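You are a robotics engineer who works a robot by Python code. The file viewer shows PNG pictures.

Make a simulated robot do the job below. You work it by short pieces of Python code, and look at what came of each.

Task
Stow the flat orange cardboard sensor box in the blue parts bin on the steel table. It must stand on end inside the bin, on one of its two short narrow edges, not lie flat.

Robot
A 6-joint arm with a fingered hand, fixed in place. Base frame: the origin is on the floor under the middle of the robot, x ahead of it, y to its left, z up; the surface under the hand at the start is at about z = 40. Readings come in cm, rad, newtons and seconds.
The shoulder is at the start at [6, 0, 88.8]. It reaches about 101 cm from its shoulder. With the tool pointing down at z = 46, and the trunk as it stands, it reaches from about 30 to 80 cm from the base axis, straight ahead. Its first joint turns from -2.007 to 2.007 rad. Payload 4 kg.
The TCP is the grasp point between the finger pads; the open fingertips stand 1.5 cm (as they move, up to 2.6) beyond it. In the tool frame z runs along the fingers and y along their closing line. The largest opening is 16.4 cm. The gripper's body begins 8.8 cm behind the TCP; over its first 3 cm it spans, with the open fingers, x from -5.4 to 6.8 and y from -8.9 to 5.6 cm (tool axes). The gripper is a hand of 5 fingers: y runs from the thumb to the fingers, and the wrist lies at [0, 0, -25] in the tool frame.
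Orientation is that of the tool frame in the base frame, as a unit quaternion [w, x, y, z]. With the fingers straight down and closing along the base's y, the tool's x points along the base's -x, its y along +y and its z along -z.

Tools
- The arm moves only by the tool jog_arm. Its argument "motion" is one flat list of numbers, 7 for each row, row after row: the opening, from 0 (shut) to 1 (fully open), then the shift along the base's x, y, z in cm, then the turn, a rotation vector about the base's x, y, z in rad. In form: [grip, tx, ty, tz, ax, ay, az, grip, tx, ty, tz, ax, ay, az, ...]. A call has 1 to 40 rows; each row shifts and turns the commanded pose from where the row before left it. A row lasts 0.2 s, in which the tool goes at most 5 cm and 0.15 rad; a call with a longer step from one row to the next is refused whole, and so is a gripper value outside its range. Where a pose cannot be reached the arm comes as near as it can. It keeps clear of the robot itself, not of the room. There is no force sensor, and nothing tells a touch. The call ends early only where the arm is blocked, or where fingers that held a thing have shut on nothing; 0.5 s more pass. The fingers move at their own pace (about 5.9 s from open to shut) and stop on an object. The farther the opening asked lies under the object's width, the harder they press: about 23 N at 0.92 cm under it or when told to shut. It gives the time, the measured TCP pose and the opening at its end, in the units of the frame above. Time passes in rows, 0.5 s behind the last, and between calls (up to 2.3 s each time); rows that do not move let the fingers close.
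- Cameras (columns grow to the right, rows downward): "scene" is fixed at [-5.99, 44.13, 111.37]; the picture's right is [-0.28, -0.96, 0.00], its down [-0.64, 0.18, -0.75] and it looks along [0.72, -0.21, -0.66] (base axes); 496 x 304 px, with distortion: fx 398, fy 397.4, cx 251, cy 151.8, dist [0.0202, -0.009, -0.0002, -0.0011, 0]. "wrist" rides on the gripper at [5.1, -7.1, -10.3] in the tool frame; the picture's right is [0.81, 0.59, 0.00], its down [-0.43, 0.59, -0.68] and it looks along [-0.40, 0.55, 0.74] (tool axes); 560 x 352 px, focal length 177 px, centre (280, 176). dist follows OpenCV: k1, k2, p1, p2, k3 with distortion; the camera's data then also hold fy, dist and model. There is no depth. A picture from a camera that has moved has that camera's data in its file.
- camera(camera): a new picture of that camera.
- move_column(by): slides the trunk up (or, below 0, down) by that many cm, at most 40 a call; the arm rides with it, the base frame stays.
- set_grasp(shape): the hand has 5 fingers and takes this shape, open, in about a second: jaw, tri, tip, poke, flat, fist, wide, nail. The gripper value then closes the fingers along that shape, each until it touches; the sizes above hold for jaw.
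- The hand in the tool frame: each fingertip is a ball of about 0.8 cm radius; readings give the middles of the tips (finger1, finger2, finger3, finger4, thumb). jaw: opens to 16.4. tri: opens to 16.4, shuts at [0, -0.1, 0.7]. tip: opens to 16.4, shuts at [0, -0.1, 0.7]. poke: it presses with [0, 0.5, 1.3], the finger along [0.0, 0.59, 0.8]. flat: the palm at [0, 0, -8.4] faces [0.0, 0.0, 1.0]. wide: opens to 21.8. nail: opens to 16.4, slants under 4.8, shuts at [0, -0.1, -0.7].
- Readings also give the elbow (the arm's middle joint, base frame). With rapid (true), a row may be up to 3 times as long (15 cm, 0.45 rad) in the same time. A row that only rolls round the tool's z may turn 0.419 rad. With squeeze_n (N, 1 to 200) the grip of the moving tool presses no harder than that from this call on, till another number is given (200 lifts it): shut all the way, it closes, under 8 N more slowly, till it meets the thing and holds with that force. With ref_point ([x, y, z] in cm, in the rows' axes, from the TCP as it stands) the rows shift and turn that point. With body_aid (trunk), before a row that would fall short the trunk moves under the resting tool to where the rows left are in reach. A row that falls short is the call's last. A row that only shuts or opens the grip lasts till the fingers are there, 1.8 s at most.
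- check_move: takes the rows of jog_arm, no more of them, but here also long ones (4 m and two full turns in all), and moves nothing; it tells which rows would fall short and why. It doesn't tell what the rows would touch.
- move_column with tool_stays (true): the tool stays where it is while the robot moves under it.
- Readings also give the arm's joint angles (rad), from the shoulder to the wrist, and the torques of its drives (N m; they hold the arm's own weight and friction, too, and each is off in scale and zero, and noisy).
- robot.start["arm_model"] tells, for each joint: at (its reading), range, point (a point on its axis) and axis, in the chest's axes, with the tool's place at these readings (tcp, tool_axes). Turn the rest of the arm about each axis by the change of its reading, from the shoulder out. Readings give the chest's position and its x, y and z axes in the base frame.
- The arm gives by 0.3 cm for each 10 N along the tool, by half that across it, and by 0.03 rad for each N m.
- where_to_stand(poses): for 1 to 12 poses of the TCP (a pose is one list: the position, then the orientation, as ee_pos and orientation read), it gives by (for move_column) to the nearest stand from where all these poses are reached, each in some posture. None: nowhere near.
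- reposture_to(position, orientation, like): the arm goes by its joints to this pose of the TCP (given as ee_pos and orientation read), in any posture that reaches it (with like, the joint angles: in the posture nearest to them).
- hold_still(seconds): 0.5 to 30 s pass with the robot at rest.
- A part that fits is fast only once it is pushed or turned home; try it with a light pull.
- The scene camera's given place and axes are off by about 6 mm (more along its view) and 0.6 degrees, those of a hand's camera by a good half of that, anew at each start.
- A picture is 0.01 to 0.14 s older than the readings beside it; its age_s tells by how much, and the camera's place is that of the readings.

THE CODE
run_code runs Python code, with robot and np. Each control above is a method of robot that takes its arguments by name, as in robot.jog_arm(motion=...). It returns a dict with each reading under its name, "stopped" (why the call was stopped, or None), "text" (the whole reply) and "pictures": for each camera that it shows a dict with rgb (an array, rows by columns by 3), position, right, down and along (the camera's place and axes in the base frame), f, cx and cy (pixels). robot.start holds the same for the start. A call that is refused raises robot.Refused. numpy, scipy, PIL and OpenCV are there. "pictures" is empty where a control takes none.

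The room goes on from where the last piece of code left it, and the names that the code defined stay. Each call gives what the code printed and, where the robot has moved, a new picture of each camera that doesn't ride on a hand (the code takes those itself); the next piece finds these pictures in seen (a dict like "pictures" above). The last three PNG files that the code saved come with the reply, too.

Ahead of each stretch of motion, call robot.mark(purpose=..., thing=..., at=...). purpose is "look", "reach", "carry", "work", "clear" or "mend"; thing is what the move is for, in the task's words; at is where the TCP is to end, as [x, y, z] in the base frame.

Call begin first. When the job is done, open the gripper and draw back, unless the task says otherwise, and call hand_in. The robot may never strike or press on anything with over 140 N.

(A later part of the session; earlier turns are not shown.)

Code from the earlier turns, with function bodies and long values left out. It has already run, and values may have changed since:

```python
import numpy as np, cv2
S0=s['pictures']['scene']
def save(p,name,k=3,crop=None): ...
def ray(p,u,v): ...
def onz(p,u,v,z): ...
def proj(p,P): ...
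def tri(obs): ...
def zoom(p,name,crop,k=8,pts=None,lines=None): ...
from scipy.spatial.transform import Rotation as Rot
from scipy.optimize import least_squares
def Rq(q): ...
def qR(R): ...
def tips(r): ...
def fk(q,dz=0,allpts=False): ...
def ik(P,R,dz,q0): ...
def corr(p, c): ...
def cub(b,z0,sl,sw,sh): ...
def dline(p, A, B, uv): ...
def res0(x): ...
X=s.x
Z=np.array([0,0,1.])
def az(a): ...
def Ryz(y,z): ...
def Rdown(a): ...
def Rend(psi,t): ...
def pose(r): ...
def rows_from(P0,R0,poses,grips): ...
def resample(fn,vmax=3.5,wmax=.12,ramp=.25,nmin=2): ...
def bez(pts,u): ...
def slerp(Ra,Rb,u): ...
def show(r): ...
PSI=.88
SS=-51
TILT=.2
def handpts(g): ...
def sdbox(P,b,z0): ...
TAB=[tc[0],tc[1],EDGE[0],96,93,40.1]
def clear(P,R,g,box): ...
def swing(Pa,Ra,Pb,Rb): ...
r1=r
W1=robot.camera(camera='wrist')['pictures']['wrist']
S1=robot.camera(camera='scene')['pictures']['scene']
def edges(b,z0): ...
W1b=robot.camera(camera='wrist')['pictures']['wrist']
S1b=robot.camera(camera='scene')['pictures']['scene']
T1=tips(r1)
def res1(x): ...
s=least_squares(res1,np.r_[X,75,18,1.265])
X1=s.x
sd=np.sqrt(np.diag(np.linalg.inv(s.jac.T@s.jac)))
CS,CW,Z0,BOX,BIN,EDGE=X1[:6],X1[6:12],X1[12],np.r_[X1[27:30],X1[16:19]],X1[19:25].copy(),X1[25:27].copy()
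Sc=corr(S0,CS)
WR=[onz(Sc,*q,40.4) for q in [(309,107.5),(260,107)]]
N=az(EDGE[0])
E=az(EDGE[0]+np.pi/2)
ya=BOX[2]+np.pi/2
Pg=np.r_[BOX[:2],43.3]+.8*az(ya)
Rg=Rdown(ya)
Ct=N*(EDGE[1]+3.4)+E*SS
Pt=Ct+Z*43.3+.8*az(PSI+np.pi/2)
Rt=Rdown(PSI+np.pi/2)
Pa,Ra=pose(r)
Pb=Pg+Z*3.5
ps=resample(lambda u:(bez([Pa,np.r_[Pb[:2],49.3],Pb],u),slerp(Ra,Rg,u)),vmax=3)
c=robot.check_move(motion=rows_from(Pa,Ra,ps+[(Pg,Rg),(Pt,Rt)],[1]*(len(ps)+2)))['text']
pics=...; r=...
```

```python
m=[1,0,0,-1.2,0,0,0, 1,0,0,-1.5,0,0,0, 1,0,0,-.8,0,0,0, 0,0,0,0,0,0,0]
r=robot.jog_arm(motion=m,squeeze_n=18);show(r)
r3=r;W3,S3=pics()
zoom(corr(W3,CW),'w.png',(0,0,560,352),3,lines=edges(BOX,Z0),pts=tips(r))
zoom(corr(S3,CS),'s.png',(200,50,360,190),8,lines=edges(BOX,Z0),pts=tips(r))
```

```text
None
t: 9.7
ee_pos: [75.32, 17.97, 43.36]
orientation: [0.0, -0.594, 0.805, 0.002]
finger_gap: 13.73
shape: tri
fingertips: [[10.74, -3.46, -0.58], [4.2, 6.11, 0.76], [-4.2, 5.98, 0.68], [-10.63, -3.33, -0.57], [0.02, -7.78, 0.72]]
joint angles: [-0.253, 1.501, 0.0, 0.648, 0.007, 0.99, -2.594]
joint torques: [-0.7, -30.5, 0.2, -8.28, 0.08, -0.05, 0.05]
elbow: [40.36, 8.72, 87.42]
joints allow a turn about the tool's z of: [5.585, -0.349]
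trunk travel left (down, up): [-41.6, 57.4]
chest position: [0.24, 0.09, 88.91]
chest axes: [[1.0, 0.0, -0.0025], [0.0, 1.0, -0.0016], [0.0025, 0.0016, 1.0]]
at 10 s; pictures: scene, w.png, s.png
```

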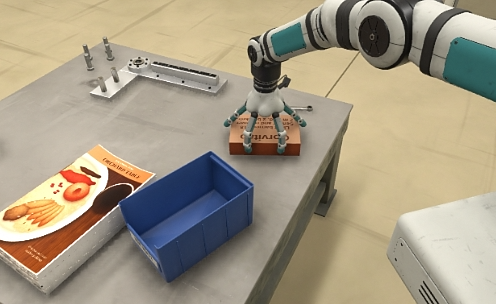

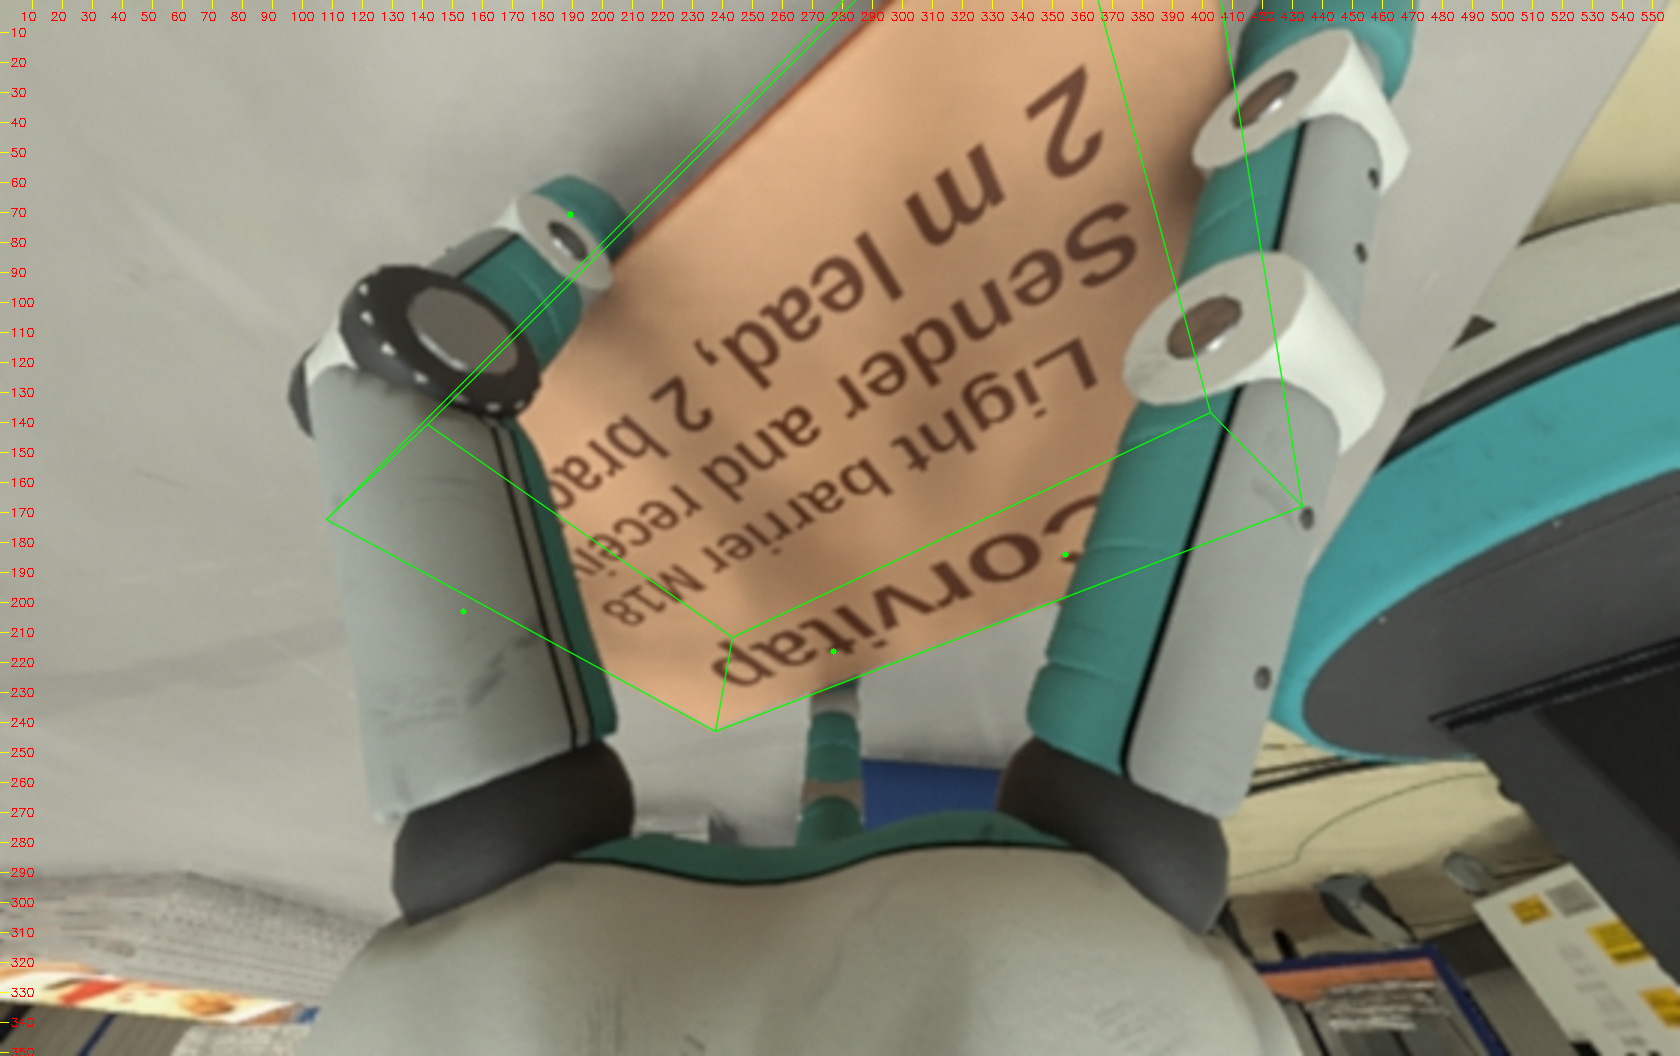

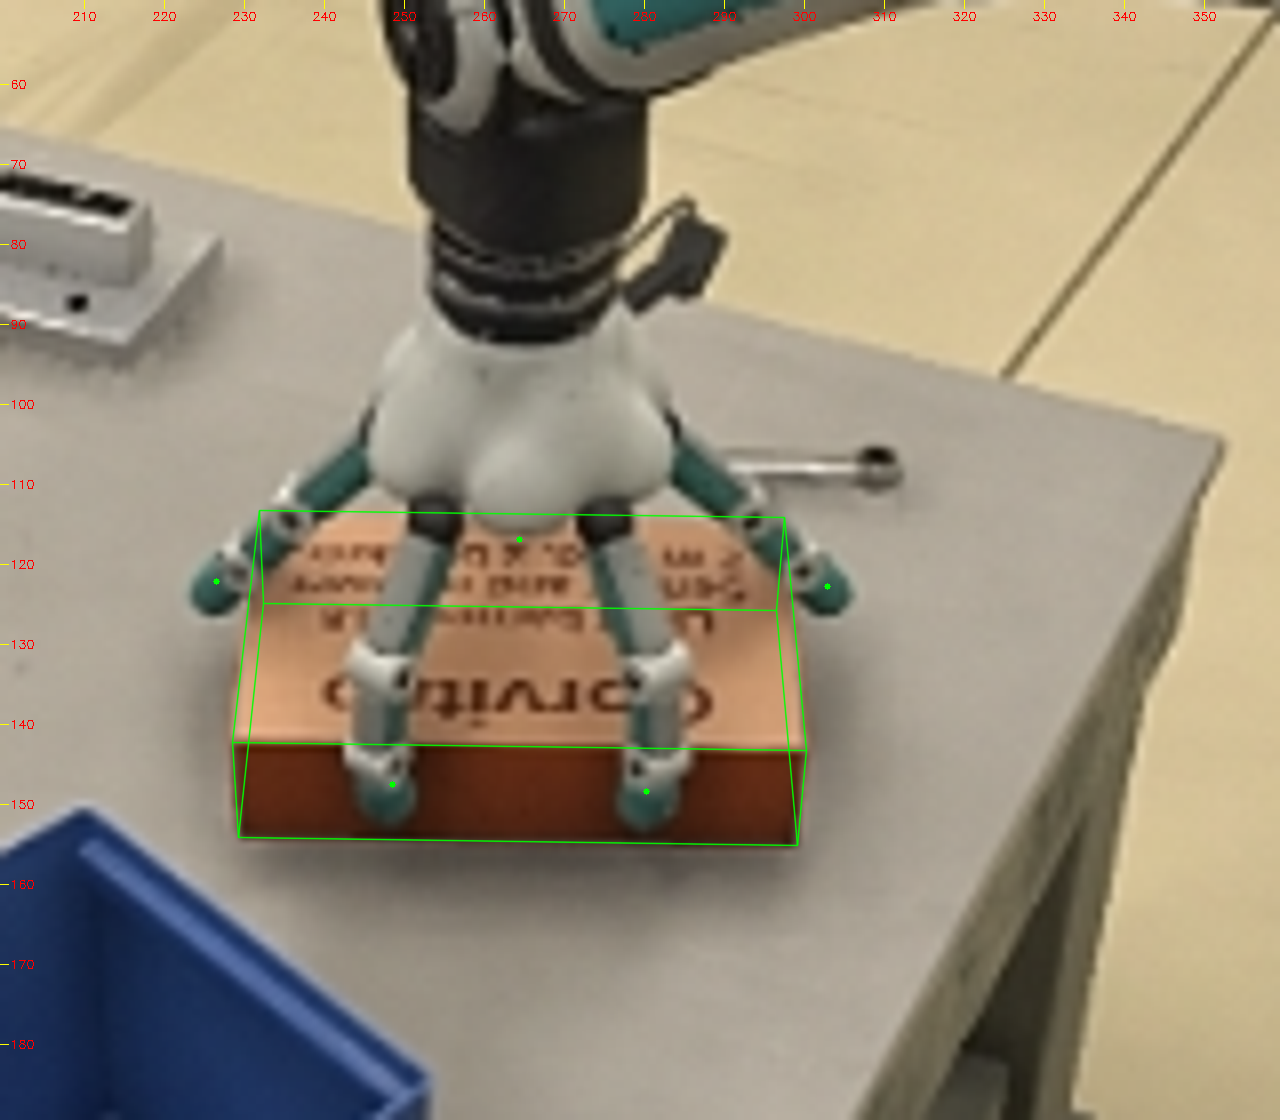

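```python
Pa,Ra=pose(r)
Pt[2]=Pa[2]
robot.mark(purpose='work',thing='orange sensor box (slide its end over the table edge)',at=[float(v) for v in Pt])
dR=Rot.from_rotvec(Z*(PSI-BOX[2])).as_matrix()
ps=resample(lambda u:(Pa*(1-u)+Pt*u+Z*.3*min(1,u*12,(1-u)*12),slerp(Ra,dR@Ra,u)),vmax=2)
r=robot.jog_arm(motion=rows_from(Pa,Ra,ps,[0]*len(ps)));show(r);print(Pt)
r4=r;W4,S4=pics()
BT=np.r_[Ct[:2],PSI,BOX[3:]]
EL=[(N*EDGE[1]+E*s+Z*Z0,N*EDGE[1]+E*(s+5)+Z*Z0) for s in range(-65,-25,5)]
zoom(corr(W4,CW),'w.png',(0,0,560,352),3,lines=edges(BT,Z0)+EL[1:],pts=tips(r))
zoom(corr(S4,CS),'s.png',(240,50,400,190),8,lines=edges(BT,Z0)+EL,pts=tips(r))
```

```text
None
t: 12.0
ee_pos: [70.86, 3.22, 43.32]
orientation: [0.001, -0.429, 0.903, 0.001]
finger_gap: 13.58
shape: tri
fingertips: [[10.82, -3.5, -0.71], [4.21, 6.11, 0.7], [-4.2, 5.98, 0.68], [-10.63, -3.33, -0.57], [0.02, -7.78, 0.72]]
joint angles: [-0.049, 1.26, 0.0, 1.143, 0.005, 0.733, -2.414]
joint torques: [-0.72, -30.39, 0.09, -7.77, 0.08, -0.2, -0.02]
elbow: [40.74, 1.6, 95.82]
joints allow a turn about the tool's z of: [5.411, -0.524]
trunk travel left (down, up): [-41.6, 57.4]
chest position: [0.23, 0.03, 88.91]
chest axes: [[1.0, 0.0, -0.0025], [0.0, 1.0, -0.0009], [0.0025, 0.0009, 1.0]]
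[71.094  3.161 43.36 ]
at 12 s; pictures: scene, w.png, s.png
```

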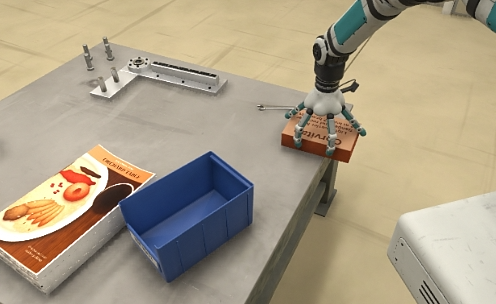

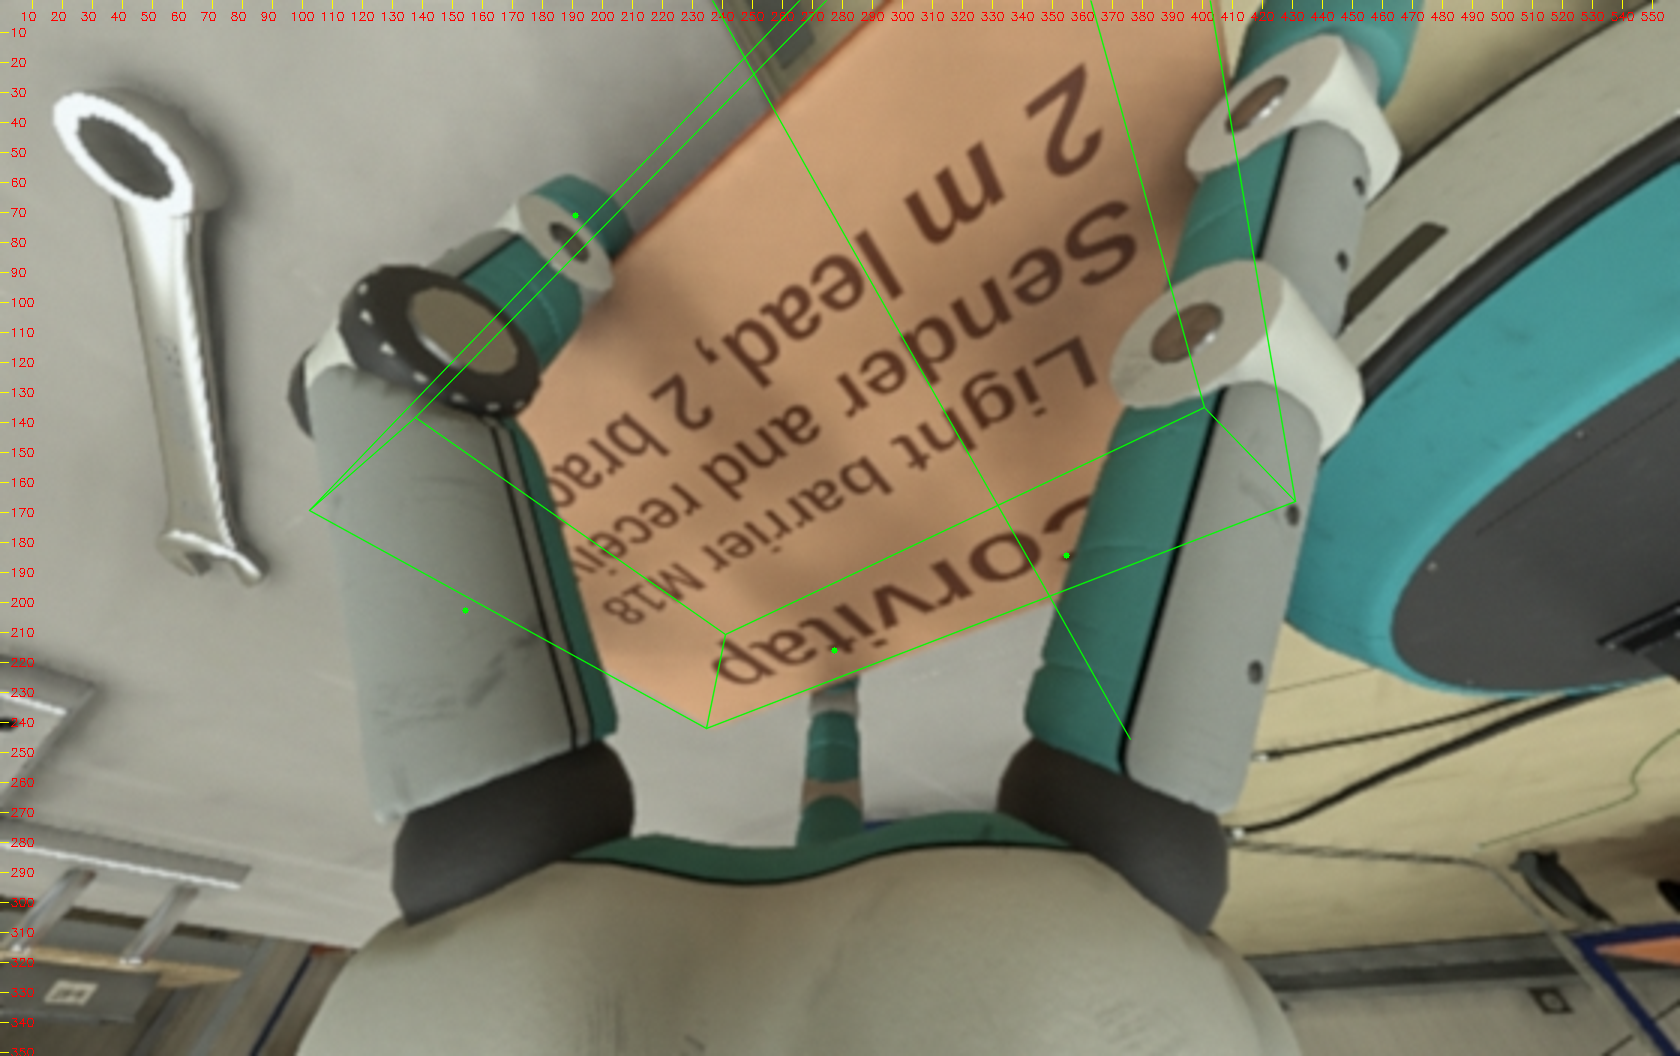

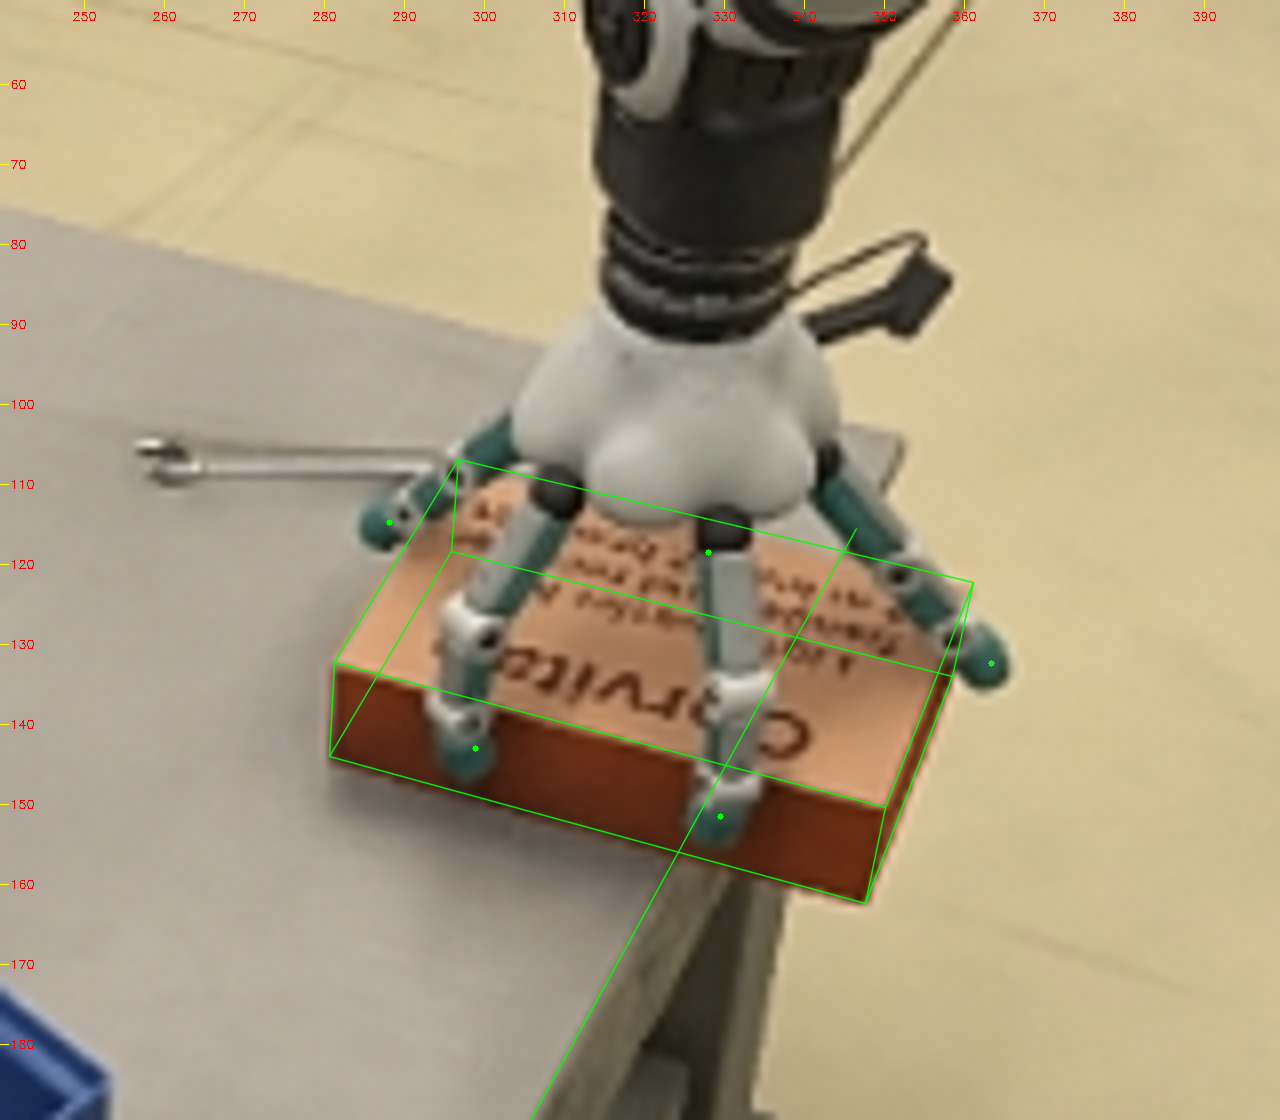

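```python
Pa,Ra=pose(r)
BT[:2]+=(Pa-Pt)[:2]
Re=Rend(PSI,TILT)
G=np.r_[BT[:2],Z0+BT[5]/2]-az(PSI)*(BT[3]/2-4.0)
Pe=G-Re@np.array([0,-.3,.7]);Ppre=Pe-az(PSI)*5.5
def fn(u):
    v=np.clip((u-.1)/.9,0,1)
    return bez([Pa,Pa+Z*14,Ppre-az(PSI)*3+Z*11,Ppre],u),slerp(Ra,Re,v)
ps=resample(fn);gs=[1 if i<6 else max(.7,1-(i-5)*.03) for i in range(len(ps))]
print([clear(P,R,g,BT)[:2] for (P,R),g in zip(ps,gs)])
m=rows_from(Pa,Ra,ps,gs)
c=robot.check_move(motion=rows_from(Pa,Ra,ps+[(Pe,Re)],gs+[.7]))['text'];print(c)
if 'every row is in reach' in c:
    robot.mark(purpose='reach',thing='orange sensor box (overhanging end)',at=[float(v) for v in Pe])
    r=robot.jog_arm(motion=[1,0,0,0,0,0,0]+m);show(r);print(Ppre,qR(Re))
    r5=r;W5,S5=pics()
    zoom(corr(W5,CW),'w.png',(0,0,560,352),3,lines=edges(BT,Z0)+EL[:-2],pts=tips(r))
    zoom(corr(S5,CS),'s.png',(260,70,460,210),7,lines=edges(BT,Z0)+EL,pts=tips(r))
```

```text
[[0.7, 2.6], [1.4, 4.9], [2.4, 6.1], [3.0, 6.8], [3.3, 7.2], [3.3, 7.4], [3.0, 7.6], [2.7, 7.7], [2.2, 7.9], [1.7, 8.1], [1.3, 8.2], [1.4, 8.3], [1.8, 8.4], [2.2, 8.3], [2.3, 8.3], [2.3, 8.1], [2.3, 7.9], [2.7, 7.5], [2.8, 7.1], [2.3, 6.8]]
every row is in reach
fingertips at the last pose, as now bent (base frame): [[58.6, 3.9, 39.3], [65.8, 2.2, 48.4], [72.2, -3.2, 48.2], [75.2, -9.6, 39.2], [67.2, -2.6, 34.7]]
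None
t: 17.9
ee_pos: [64.23, -6.26, 42.54]
orientation: [0.213, 0.265, 0.728, 0.596]
finger_gap: 11.35
shape: tri
fingertips: [[11.27, -3.53, -1.1], [3.82, 5.18, 0.69], [-3.83, 5.24, 0.66], [-11.12, -3.62, -0.81], [0.08, -6.5, 0.74]]
joint angles: [0.532, 1.545, 0.0, 1.34, 1.674, 1.335, -2.878]
joint torques: [-1.64, -25.43, 0.45, -3.09, 0.28, 1.14, -0.04]
elbow: [36.33, -18.04, 85.69]
joints allow a turn about the tool's z of: [5.76, 0.0]
trunk travel left (down, up): [-41.6, 57.4]
chest position: [0.24, 0.03, 88.72]
chest axes: [[1.0, 0.0, -0.0018], [0.0, 1.0, 0.0003], [0.0018, -0.0003, 1.0]]
[64.129 -6.178 42.583] [np.float64(0.21430933693761656), np.float64(0.2621107946115049), np.float64(0.7284453285907295), np.float64(0.5955978867523192)]
at 18 s; pictures: scene, w.png, s.png
```

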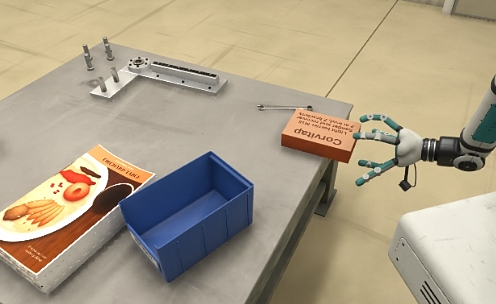

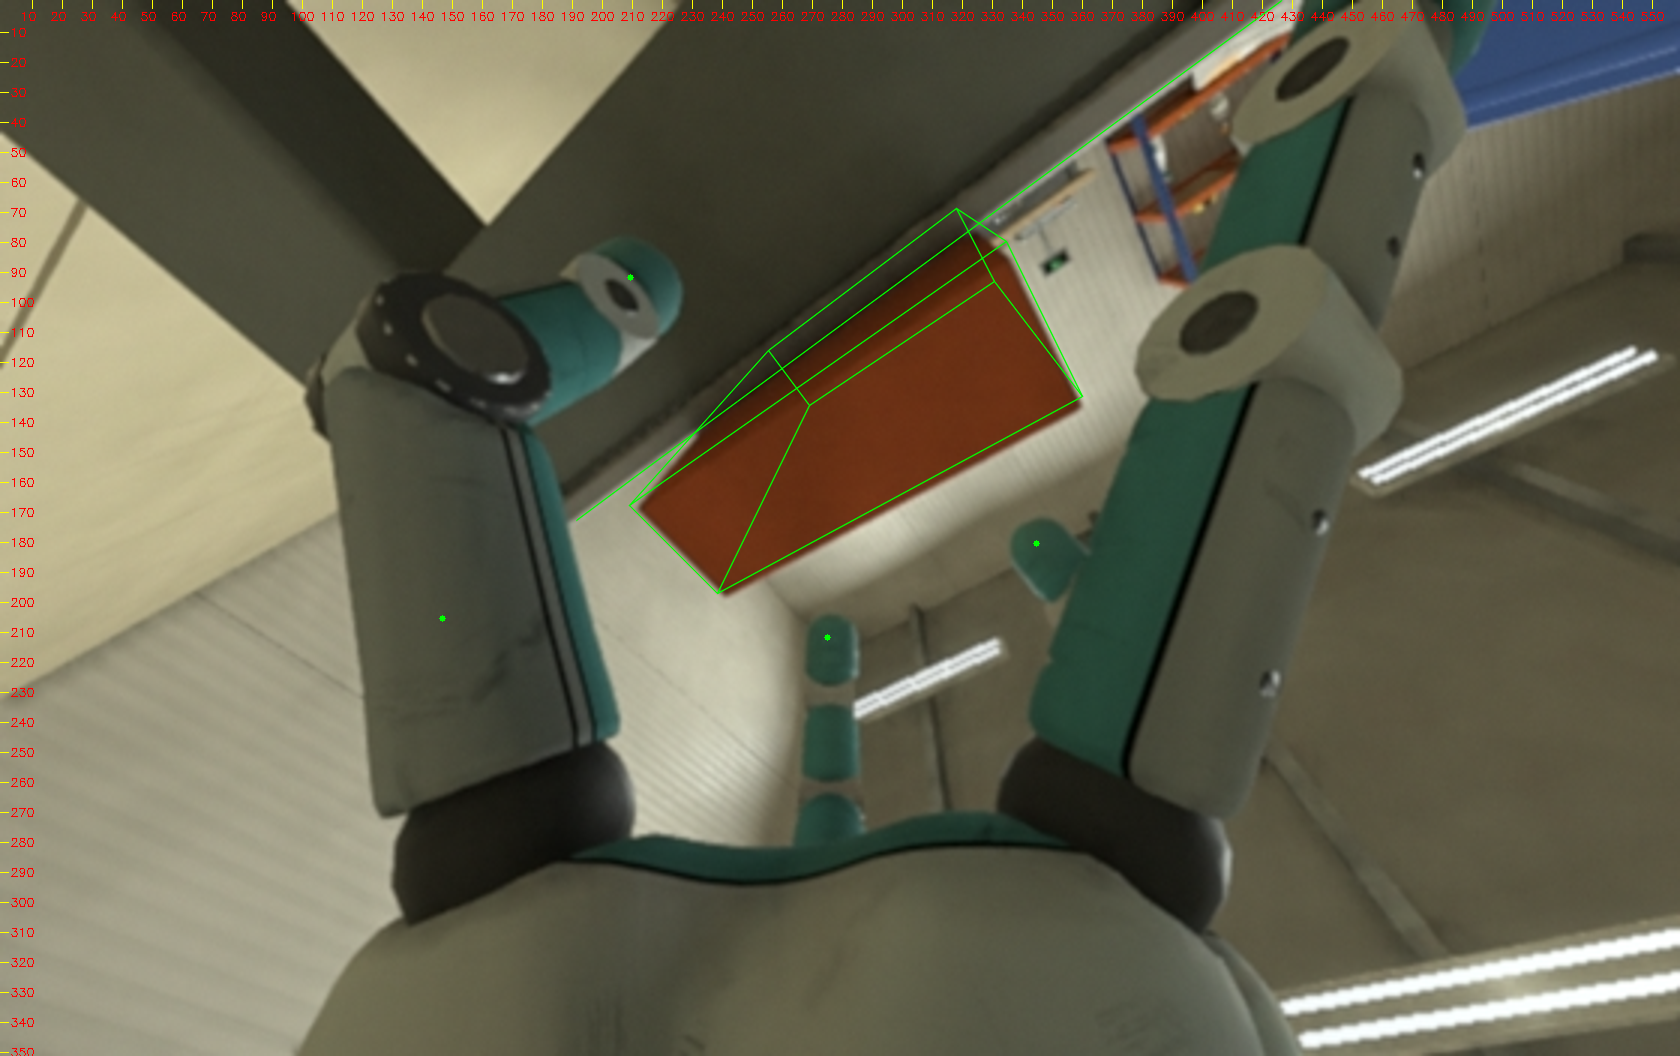

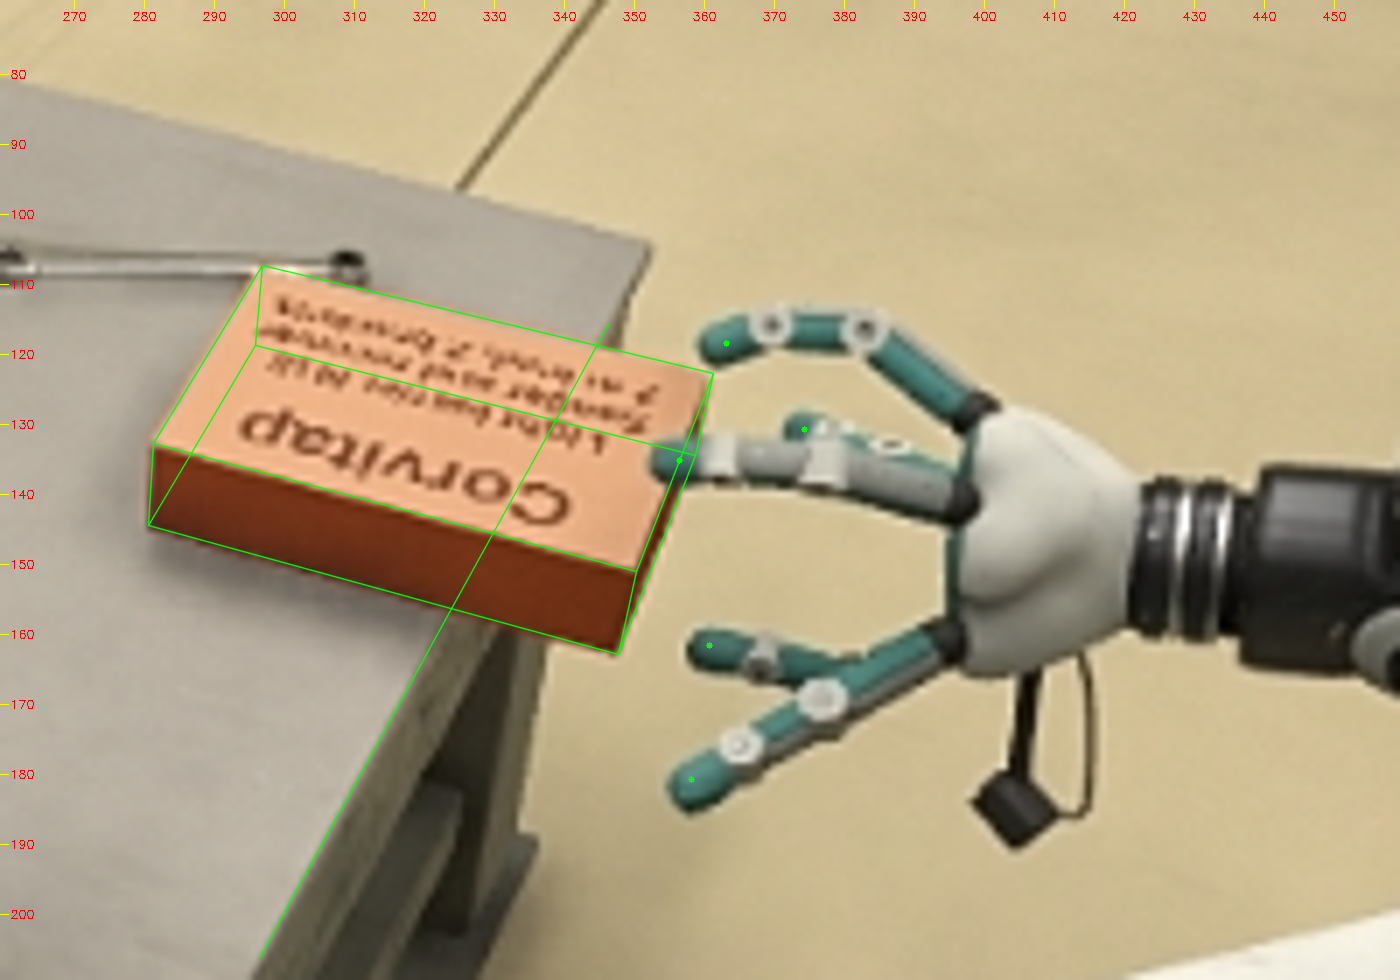

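```python
Pa,Ra=pose(r);Pe2=Pe+Z*.15
ps=resample(lambda u:(Pa*(1-u)+Pe2*u,Ra),vmax=2)
gs=list(np.linspace(.68,.55,len(ps)))
robot.mark(purpose='reach',thing='orange sensor box (overhanging end)',at=[float(v) for v in Pe2])
r=robot.jog_arm(motion=rows_from(Pa,Ra,ps,gs)+[0,0,0,0,0,0,0]*2,squeeze_n=25);show(r);print(Pe2)
r6=r;W6,S6=pics()
zoom(corr(W6,CW),'w.png',(0,0,560,352),3,lines=edges(BT,Z0)+EL[:-2],pts=tips(r))
zoom(corr(S6,CS),'s.png',(260,70,460,210),7,lines=edges(BT,Z0)+EL,pts=tips(r))
```

```text
None
t: 21.8
ee_pos: [67.45, -1.95, 42.87]
orientation: [0.214, 0.265, 0.727, 0.596]
finger_gap: 4.76
shape: tri
fingertips: [[10.03, -3.18, 0.01], [1.52, 2.47, 0.58], [-1.45, 2.49, 0.57], [-10.13, -3.25, -0.06], [-0.07, -3.05, 0.57]]
joint angles: [0.426, 1.553, 0.0, 1.307, 1.775, 1.307, -2.859]
joint torques: [-0.42, -24.7, 0.7, -3.78, 0.17, 0.97, 0.06]
elbow: [38.52, -14.42, 85.26]
joints allow a turn about the tool's z of: [5.76, 0.0]
trunk travel left (down, up): [-41.6, 57.4]
chest position: [0.25, 0.05, 88.72]
chest axes: [[1.0, 0.0, -0.0019], [0.0, 1.0, 0.0], [0.0019, 0.0, 1.0]]
[67.633 -1.939 42.733]
at 22 s; pictures: scene, w.png, s.png
```

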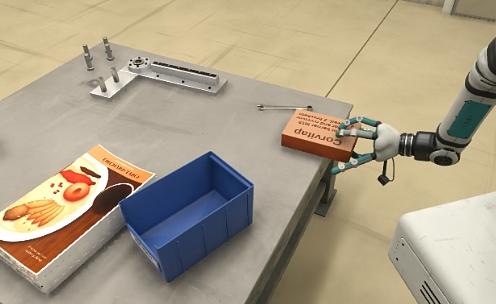

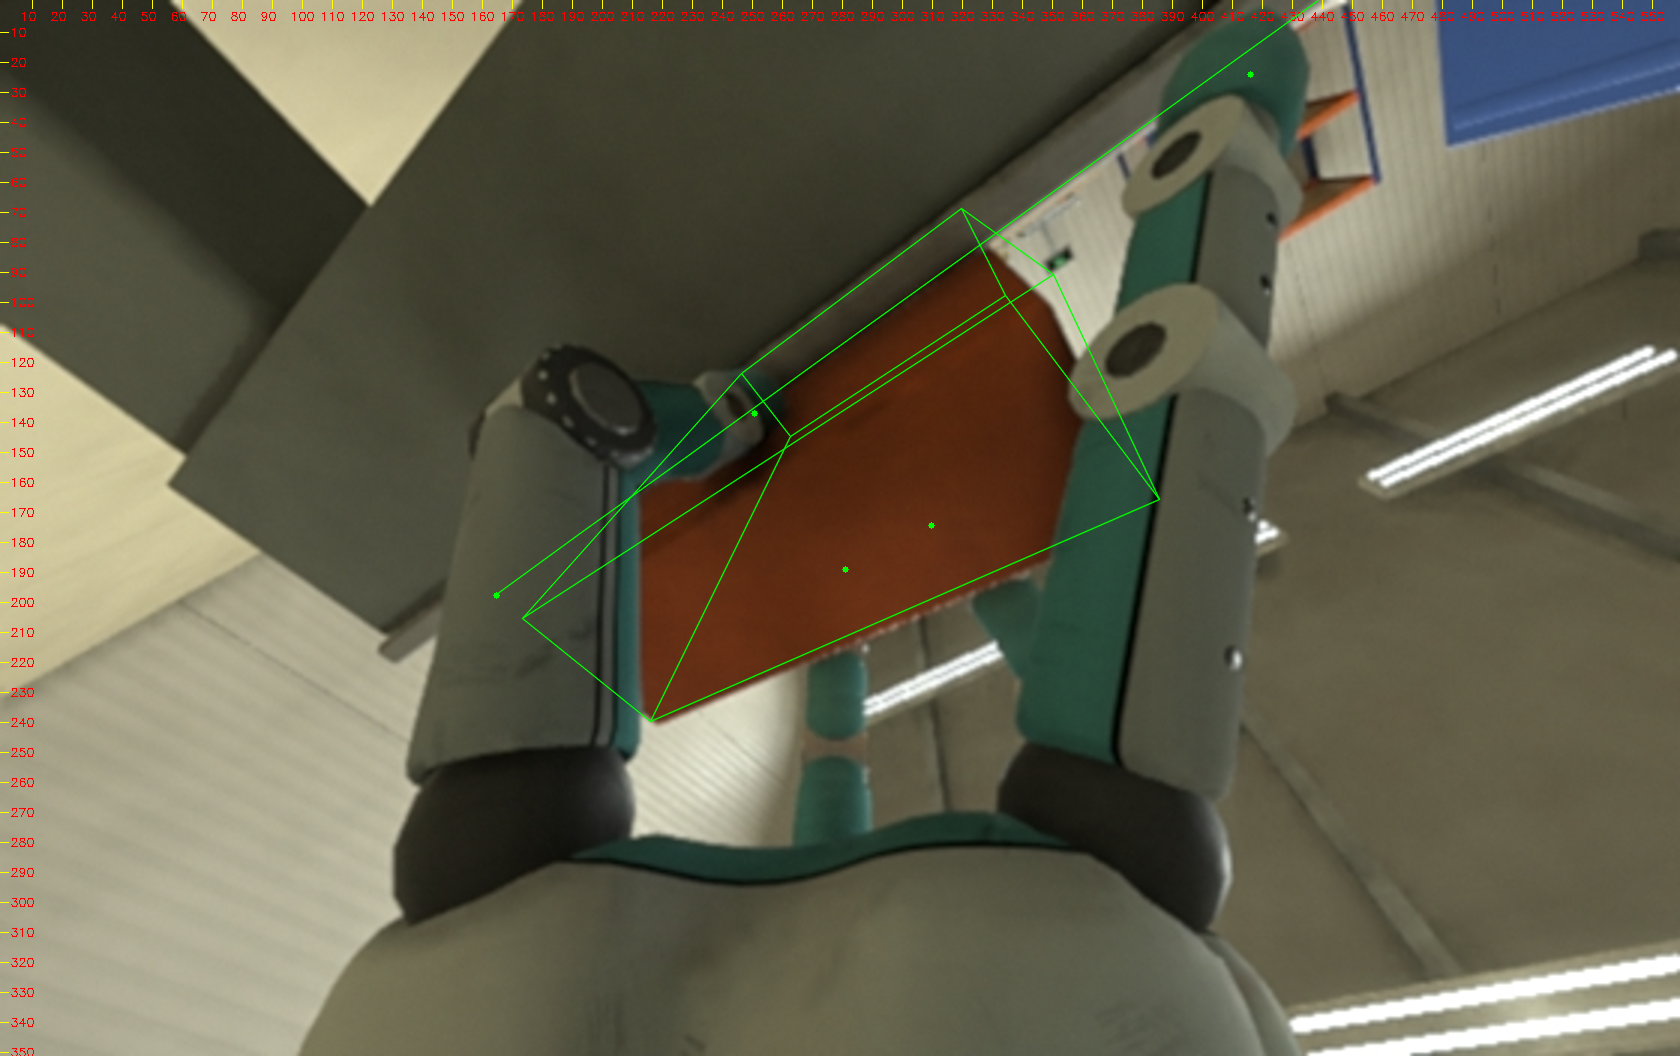

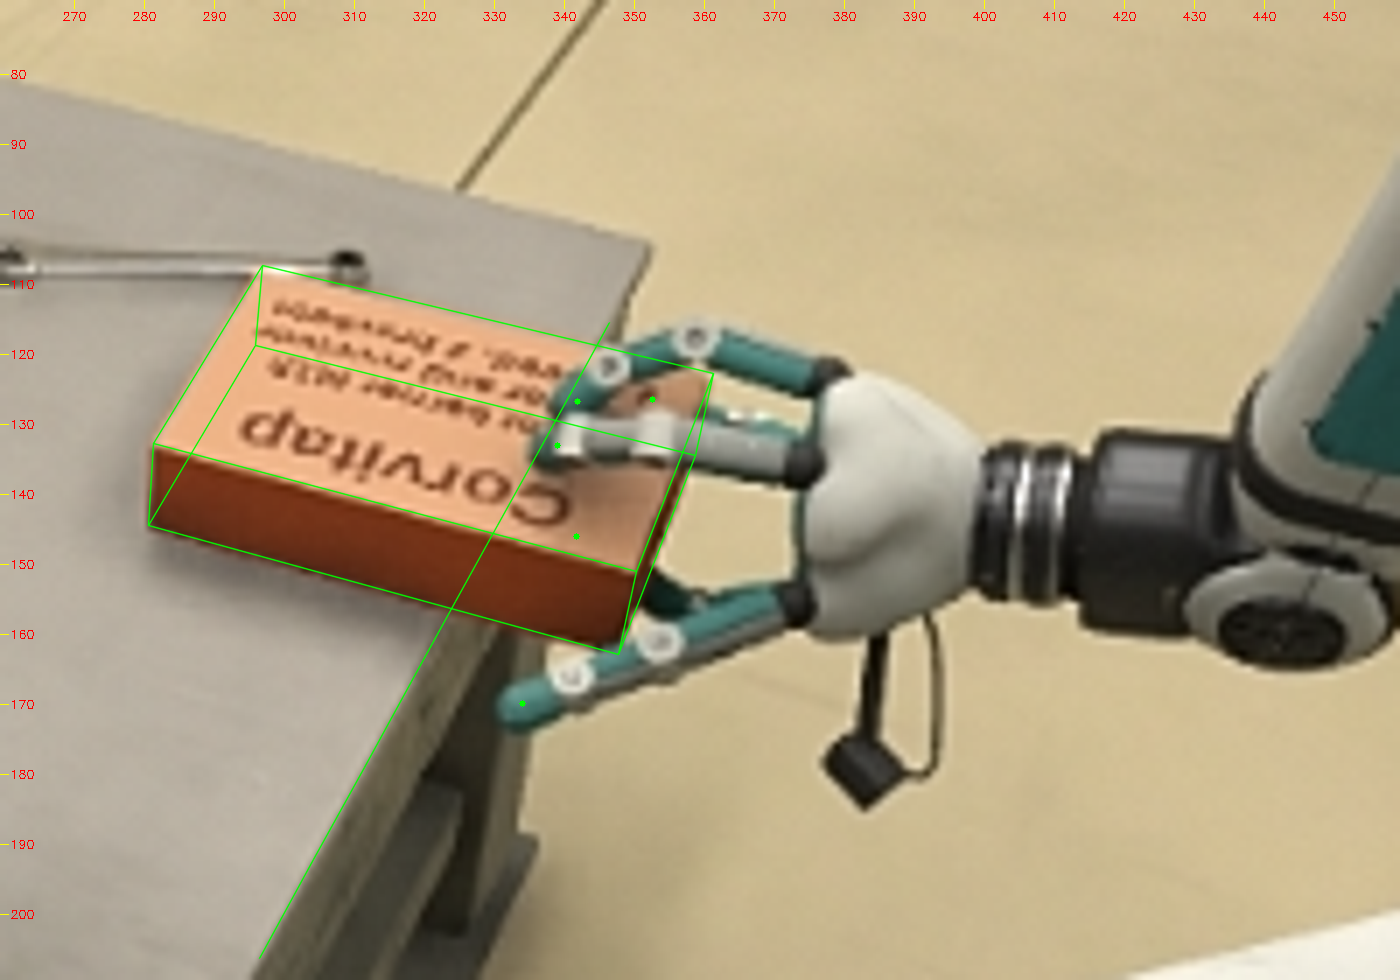

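```python
Pa,Ra=pose(r)
ks=[(a,c,h) for a in(-1,1) for c in(-1,1) for h in(0,1)]
BC=(np.array([cub(BT,Z0,*k) for k in ks])-Pa)@Ra
BS=np.array([BC[i]*(1-u)+BC[j]*u for i in range(8) for j in range(i) for u in (0,.25,.5,.75,1)])
PB=BIN[2]-np.pi/2
Pover=np.r_[BIN[:2],71]
def carry(u):
    v=np.clip((u-.03)/.62,0,1)
    return bez([Pa,Pa+az(PSI)*3+Z*22,[65,18,74],Pover],u),Rend(PSI+(PB-PSI)*u,TILT+(np.pi/2-TILT)*v)
ps=resample(lambda u:carry(u*.65),vmax=2.5,wmax=.08)
q=r['joint angles']
for P,R in ps+[carry(u) for u in (.7,.8,.9,1)]:
    q,e=ik(P,R,0,q);B=P+BS@R.T
    print(P.round(1),q.round(2),round(sdbox(B,TAB,0).min(),1),round(sdbox(B,BIN,Z0).min(),1),clear(P,R,.29,BT)[1:])
print(robot.check_move(motion=rows_from(Pa,Re,ps,[0]*len(ps)))['text'])
```

```text
[67.5 -1.9 43.7] [ 0.42  1.52  0.    1.34  1.78  1.3  -2.87] 0.7 23.8 [0.7, 25.5]
[67.6 -1.6 45.2] [ 0.41  1.47  0.    1.4   1.8   1.29 -2.87] 2.0 23.7 [1.3, 25.3]
[67.8 -1.2 47.3] [ 0.4   1.36  0.    1.52  1.81  1.21 -2.87] 3.0 23.6 [3.0, 25.0]
[67.8 -0.7 49.3] [ 0.37  1.25  0.    1.61  1.82  1.12 -2.85] 3.9 23.4 [4.9, 24.6]
[67.9 -0.1 51.3] [ 0.34  1.15  0.    1.69  1.83  1.03 -2.82] 4.7 23.1 [6.8, 24.0]
[67.9  0.6 53.1] [ 0.31  1.06  0.    1.76  1.83  0.94 -2.78] 5.5 22.8 [8.6, 23.3]
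[67.8  1.4 54.9] [ 0.28  0.97  0.    1.81  1.81  0.85 -2.72] 6.2 22.3 [10.4, 22.5]
[67.7  2.3 56.5] [ 0.24  0.89  0.    1.85  1.79  0.75 -2.64] 6.9 21.8 [12.1, 21.7]
[67.5  3.3 58.1] [ 0.19  0.82  0.    1.88  1.73  0.66 -2.54] 7.6 21.1 [13.7, 21.0]
[67.3  4.3 59.6] [ 0.15  0.75  0.    1.9   1.64  0.57 -2.39] 8.2 20.4 [15.3, 20.3]
[67.   5.5 61. ] [ 0.1   0.7   0.    1.91  1.49  0.49 -2.2 ] 8.8 19.6 [16.8, 19.6]
[66.7  6.7 62.3] [ 0.05  0.65  0.    1.9   1.28  0.43 -1.93] 9.4 18.6 [18.2, 19.0]
[66.3  8.1 63.5] [ 0.    0.61  0.    1.89  1.01  0.4  -1.61] 9.9 17.5 [19.6, 18.5]
[65.9  9.5 64.7] [-0.05  0.59  0.    1.86  0.72  0.41 -1.27] 10.5 16.4 [20.9, 18.1]
[65.4 11.  65.7] [-0.1   0.57  0.    1.83  0.47  0.46 -0.97] 11.0 15.1 [22.1, 17.7]
[64.8 12.6 66.7] [-0.15  0.57  0.    1.79  0.29  0.54 -0.74] 11.6 13.8 [23.3, 17.5]
[64.2 14.2 67.6] [-0.2   0.57  0.    1.74  0.17  0.63 -0.57] 12.1 12.4 [24.3, 17.4]
[63.6 15.9 68.3] [-0.25  0.58  0.    1.68  0.08  0.74 -0.45] 12.6 10.9 [25.3, 17.4]
[62.8 17.7 69. ] [-0.29  0.61  0.    1.62  0.03  0.85 -0.35] 13.2 9.3 [26.3, 17.6]
[62.3 19.  69.5] [-0.32  0.63  0.    1.57  0.01  0.92 -0.29] 13.5 8.2 [26.8, 17.8]
[62.  19.6 69.7] [-0.34  0.64  0.    1.55  0.    0.96 -0.27] 13.7 7.6 [27.1, 18.0]
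[60.7 22.5 70.4] [-0.39  0.62  0.    1.55  0.    0.97 -0.2 ] 14.5 5.2 [27.9, 17.9]
[57.8 28.6 71.3] [-0.51  0.61  0.    1.55  0.    0.98 -0.04] 15.4 3.2 [28.8, 16.7]
[54.2 35.2 71.5] [-0.63  0.62  0.    1.53  0.    1.    0.13] 15.6 3.4 [29.0, 16.8]
[50.  42.3 71. ] [-0.77  0.66  0.    1.47  0.    1.01  0.31] 15.1 2.8 [28.5, 16.2]
every row is in reach
fingertips at the last pose, as now bent (base frame): [[54.0, 26.1, 69.5], [63.5, 22.3, 68.9], [65.2, 19.9, 68.9], [65.2, 9.6, 69.6], [59.7, 17.9, 68.9]]
at 22 s; pictures: scene
```

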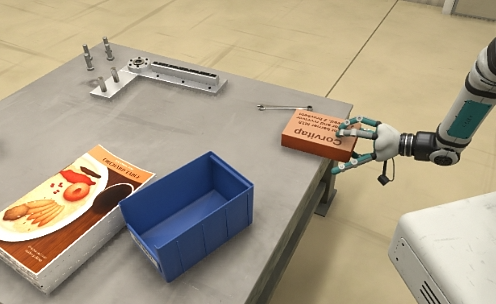

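```python
robot.mark(purpose='carry',thing='orange sensor box into the blue parts bin',at=[float(BIN[0]),float(BIN[1]),55.8])
r=robot.jog_arm(motion=rows_from(Pa,Re,ps,[0]*len(ps)));show(r)
r7=r;W7,S7=pics()
def held_edges(r,BC):
    P,R=pose(r);B=P+BC@R.T
    return [(B[i],B[j]) for i in range(8) for j in range(i) if sum(x!=y for x,y in zip(ks[i],ks[j]))==1]
zoom(corr(W7,CW),'w.png',(0,0,560,352),3,lines=held_edges(r,BC),pts=tips(r))
zoom(corr(S7,CS),'s.png',(190,30,350,170),8,lines=held_edges(r,BC),pts=tips(r))
```

```text
None
t: 26.4
ee_pos: [62.24, 19.6, 69.57]
orientation: [0.0, 0.466, 0.885, -0.005]
finger_gap: 4.71
shape: tri
fingertips: [[8.98, -2.96, 0.47], [1.78, 2.35, 0.62], [-1.75, 2.23, 0.61], [-8.86, -2.9, 0.48], [-0.04, -3.18, 0.64]]
joint angles: [-0.337, 0.642, 0.0, 1.541, -0.005, 0.963, -0.26]
joint torques: [-0.68, -25.44, 0.37, -9.27, 0.12, -0.14, 0.01]
elbow: [29.01, 7.96, 114.67]
joints allow a turn about the tool's z of: [3.142, -2.618]
trunk travel left (down, up): [-41.6, 57.4]
chest position: [0.19, 0.13, 88.75]
chest axes: [[1.0, 0.0, -0.002], [0.0, 1.0, -0.0017], [0.002, 0.0017, 1.0]]
at 26 s; pictures: scene, w.png, s.png
```

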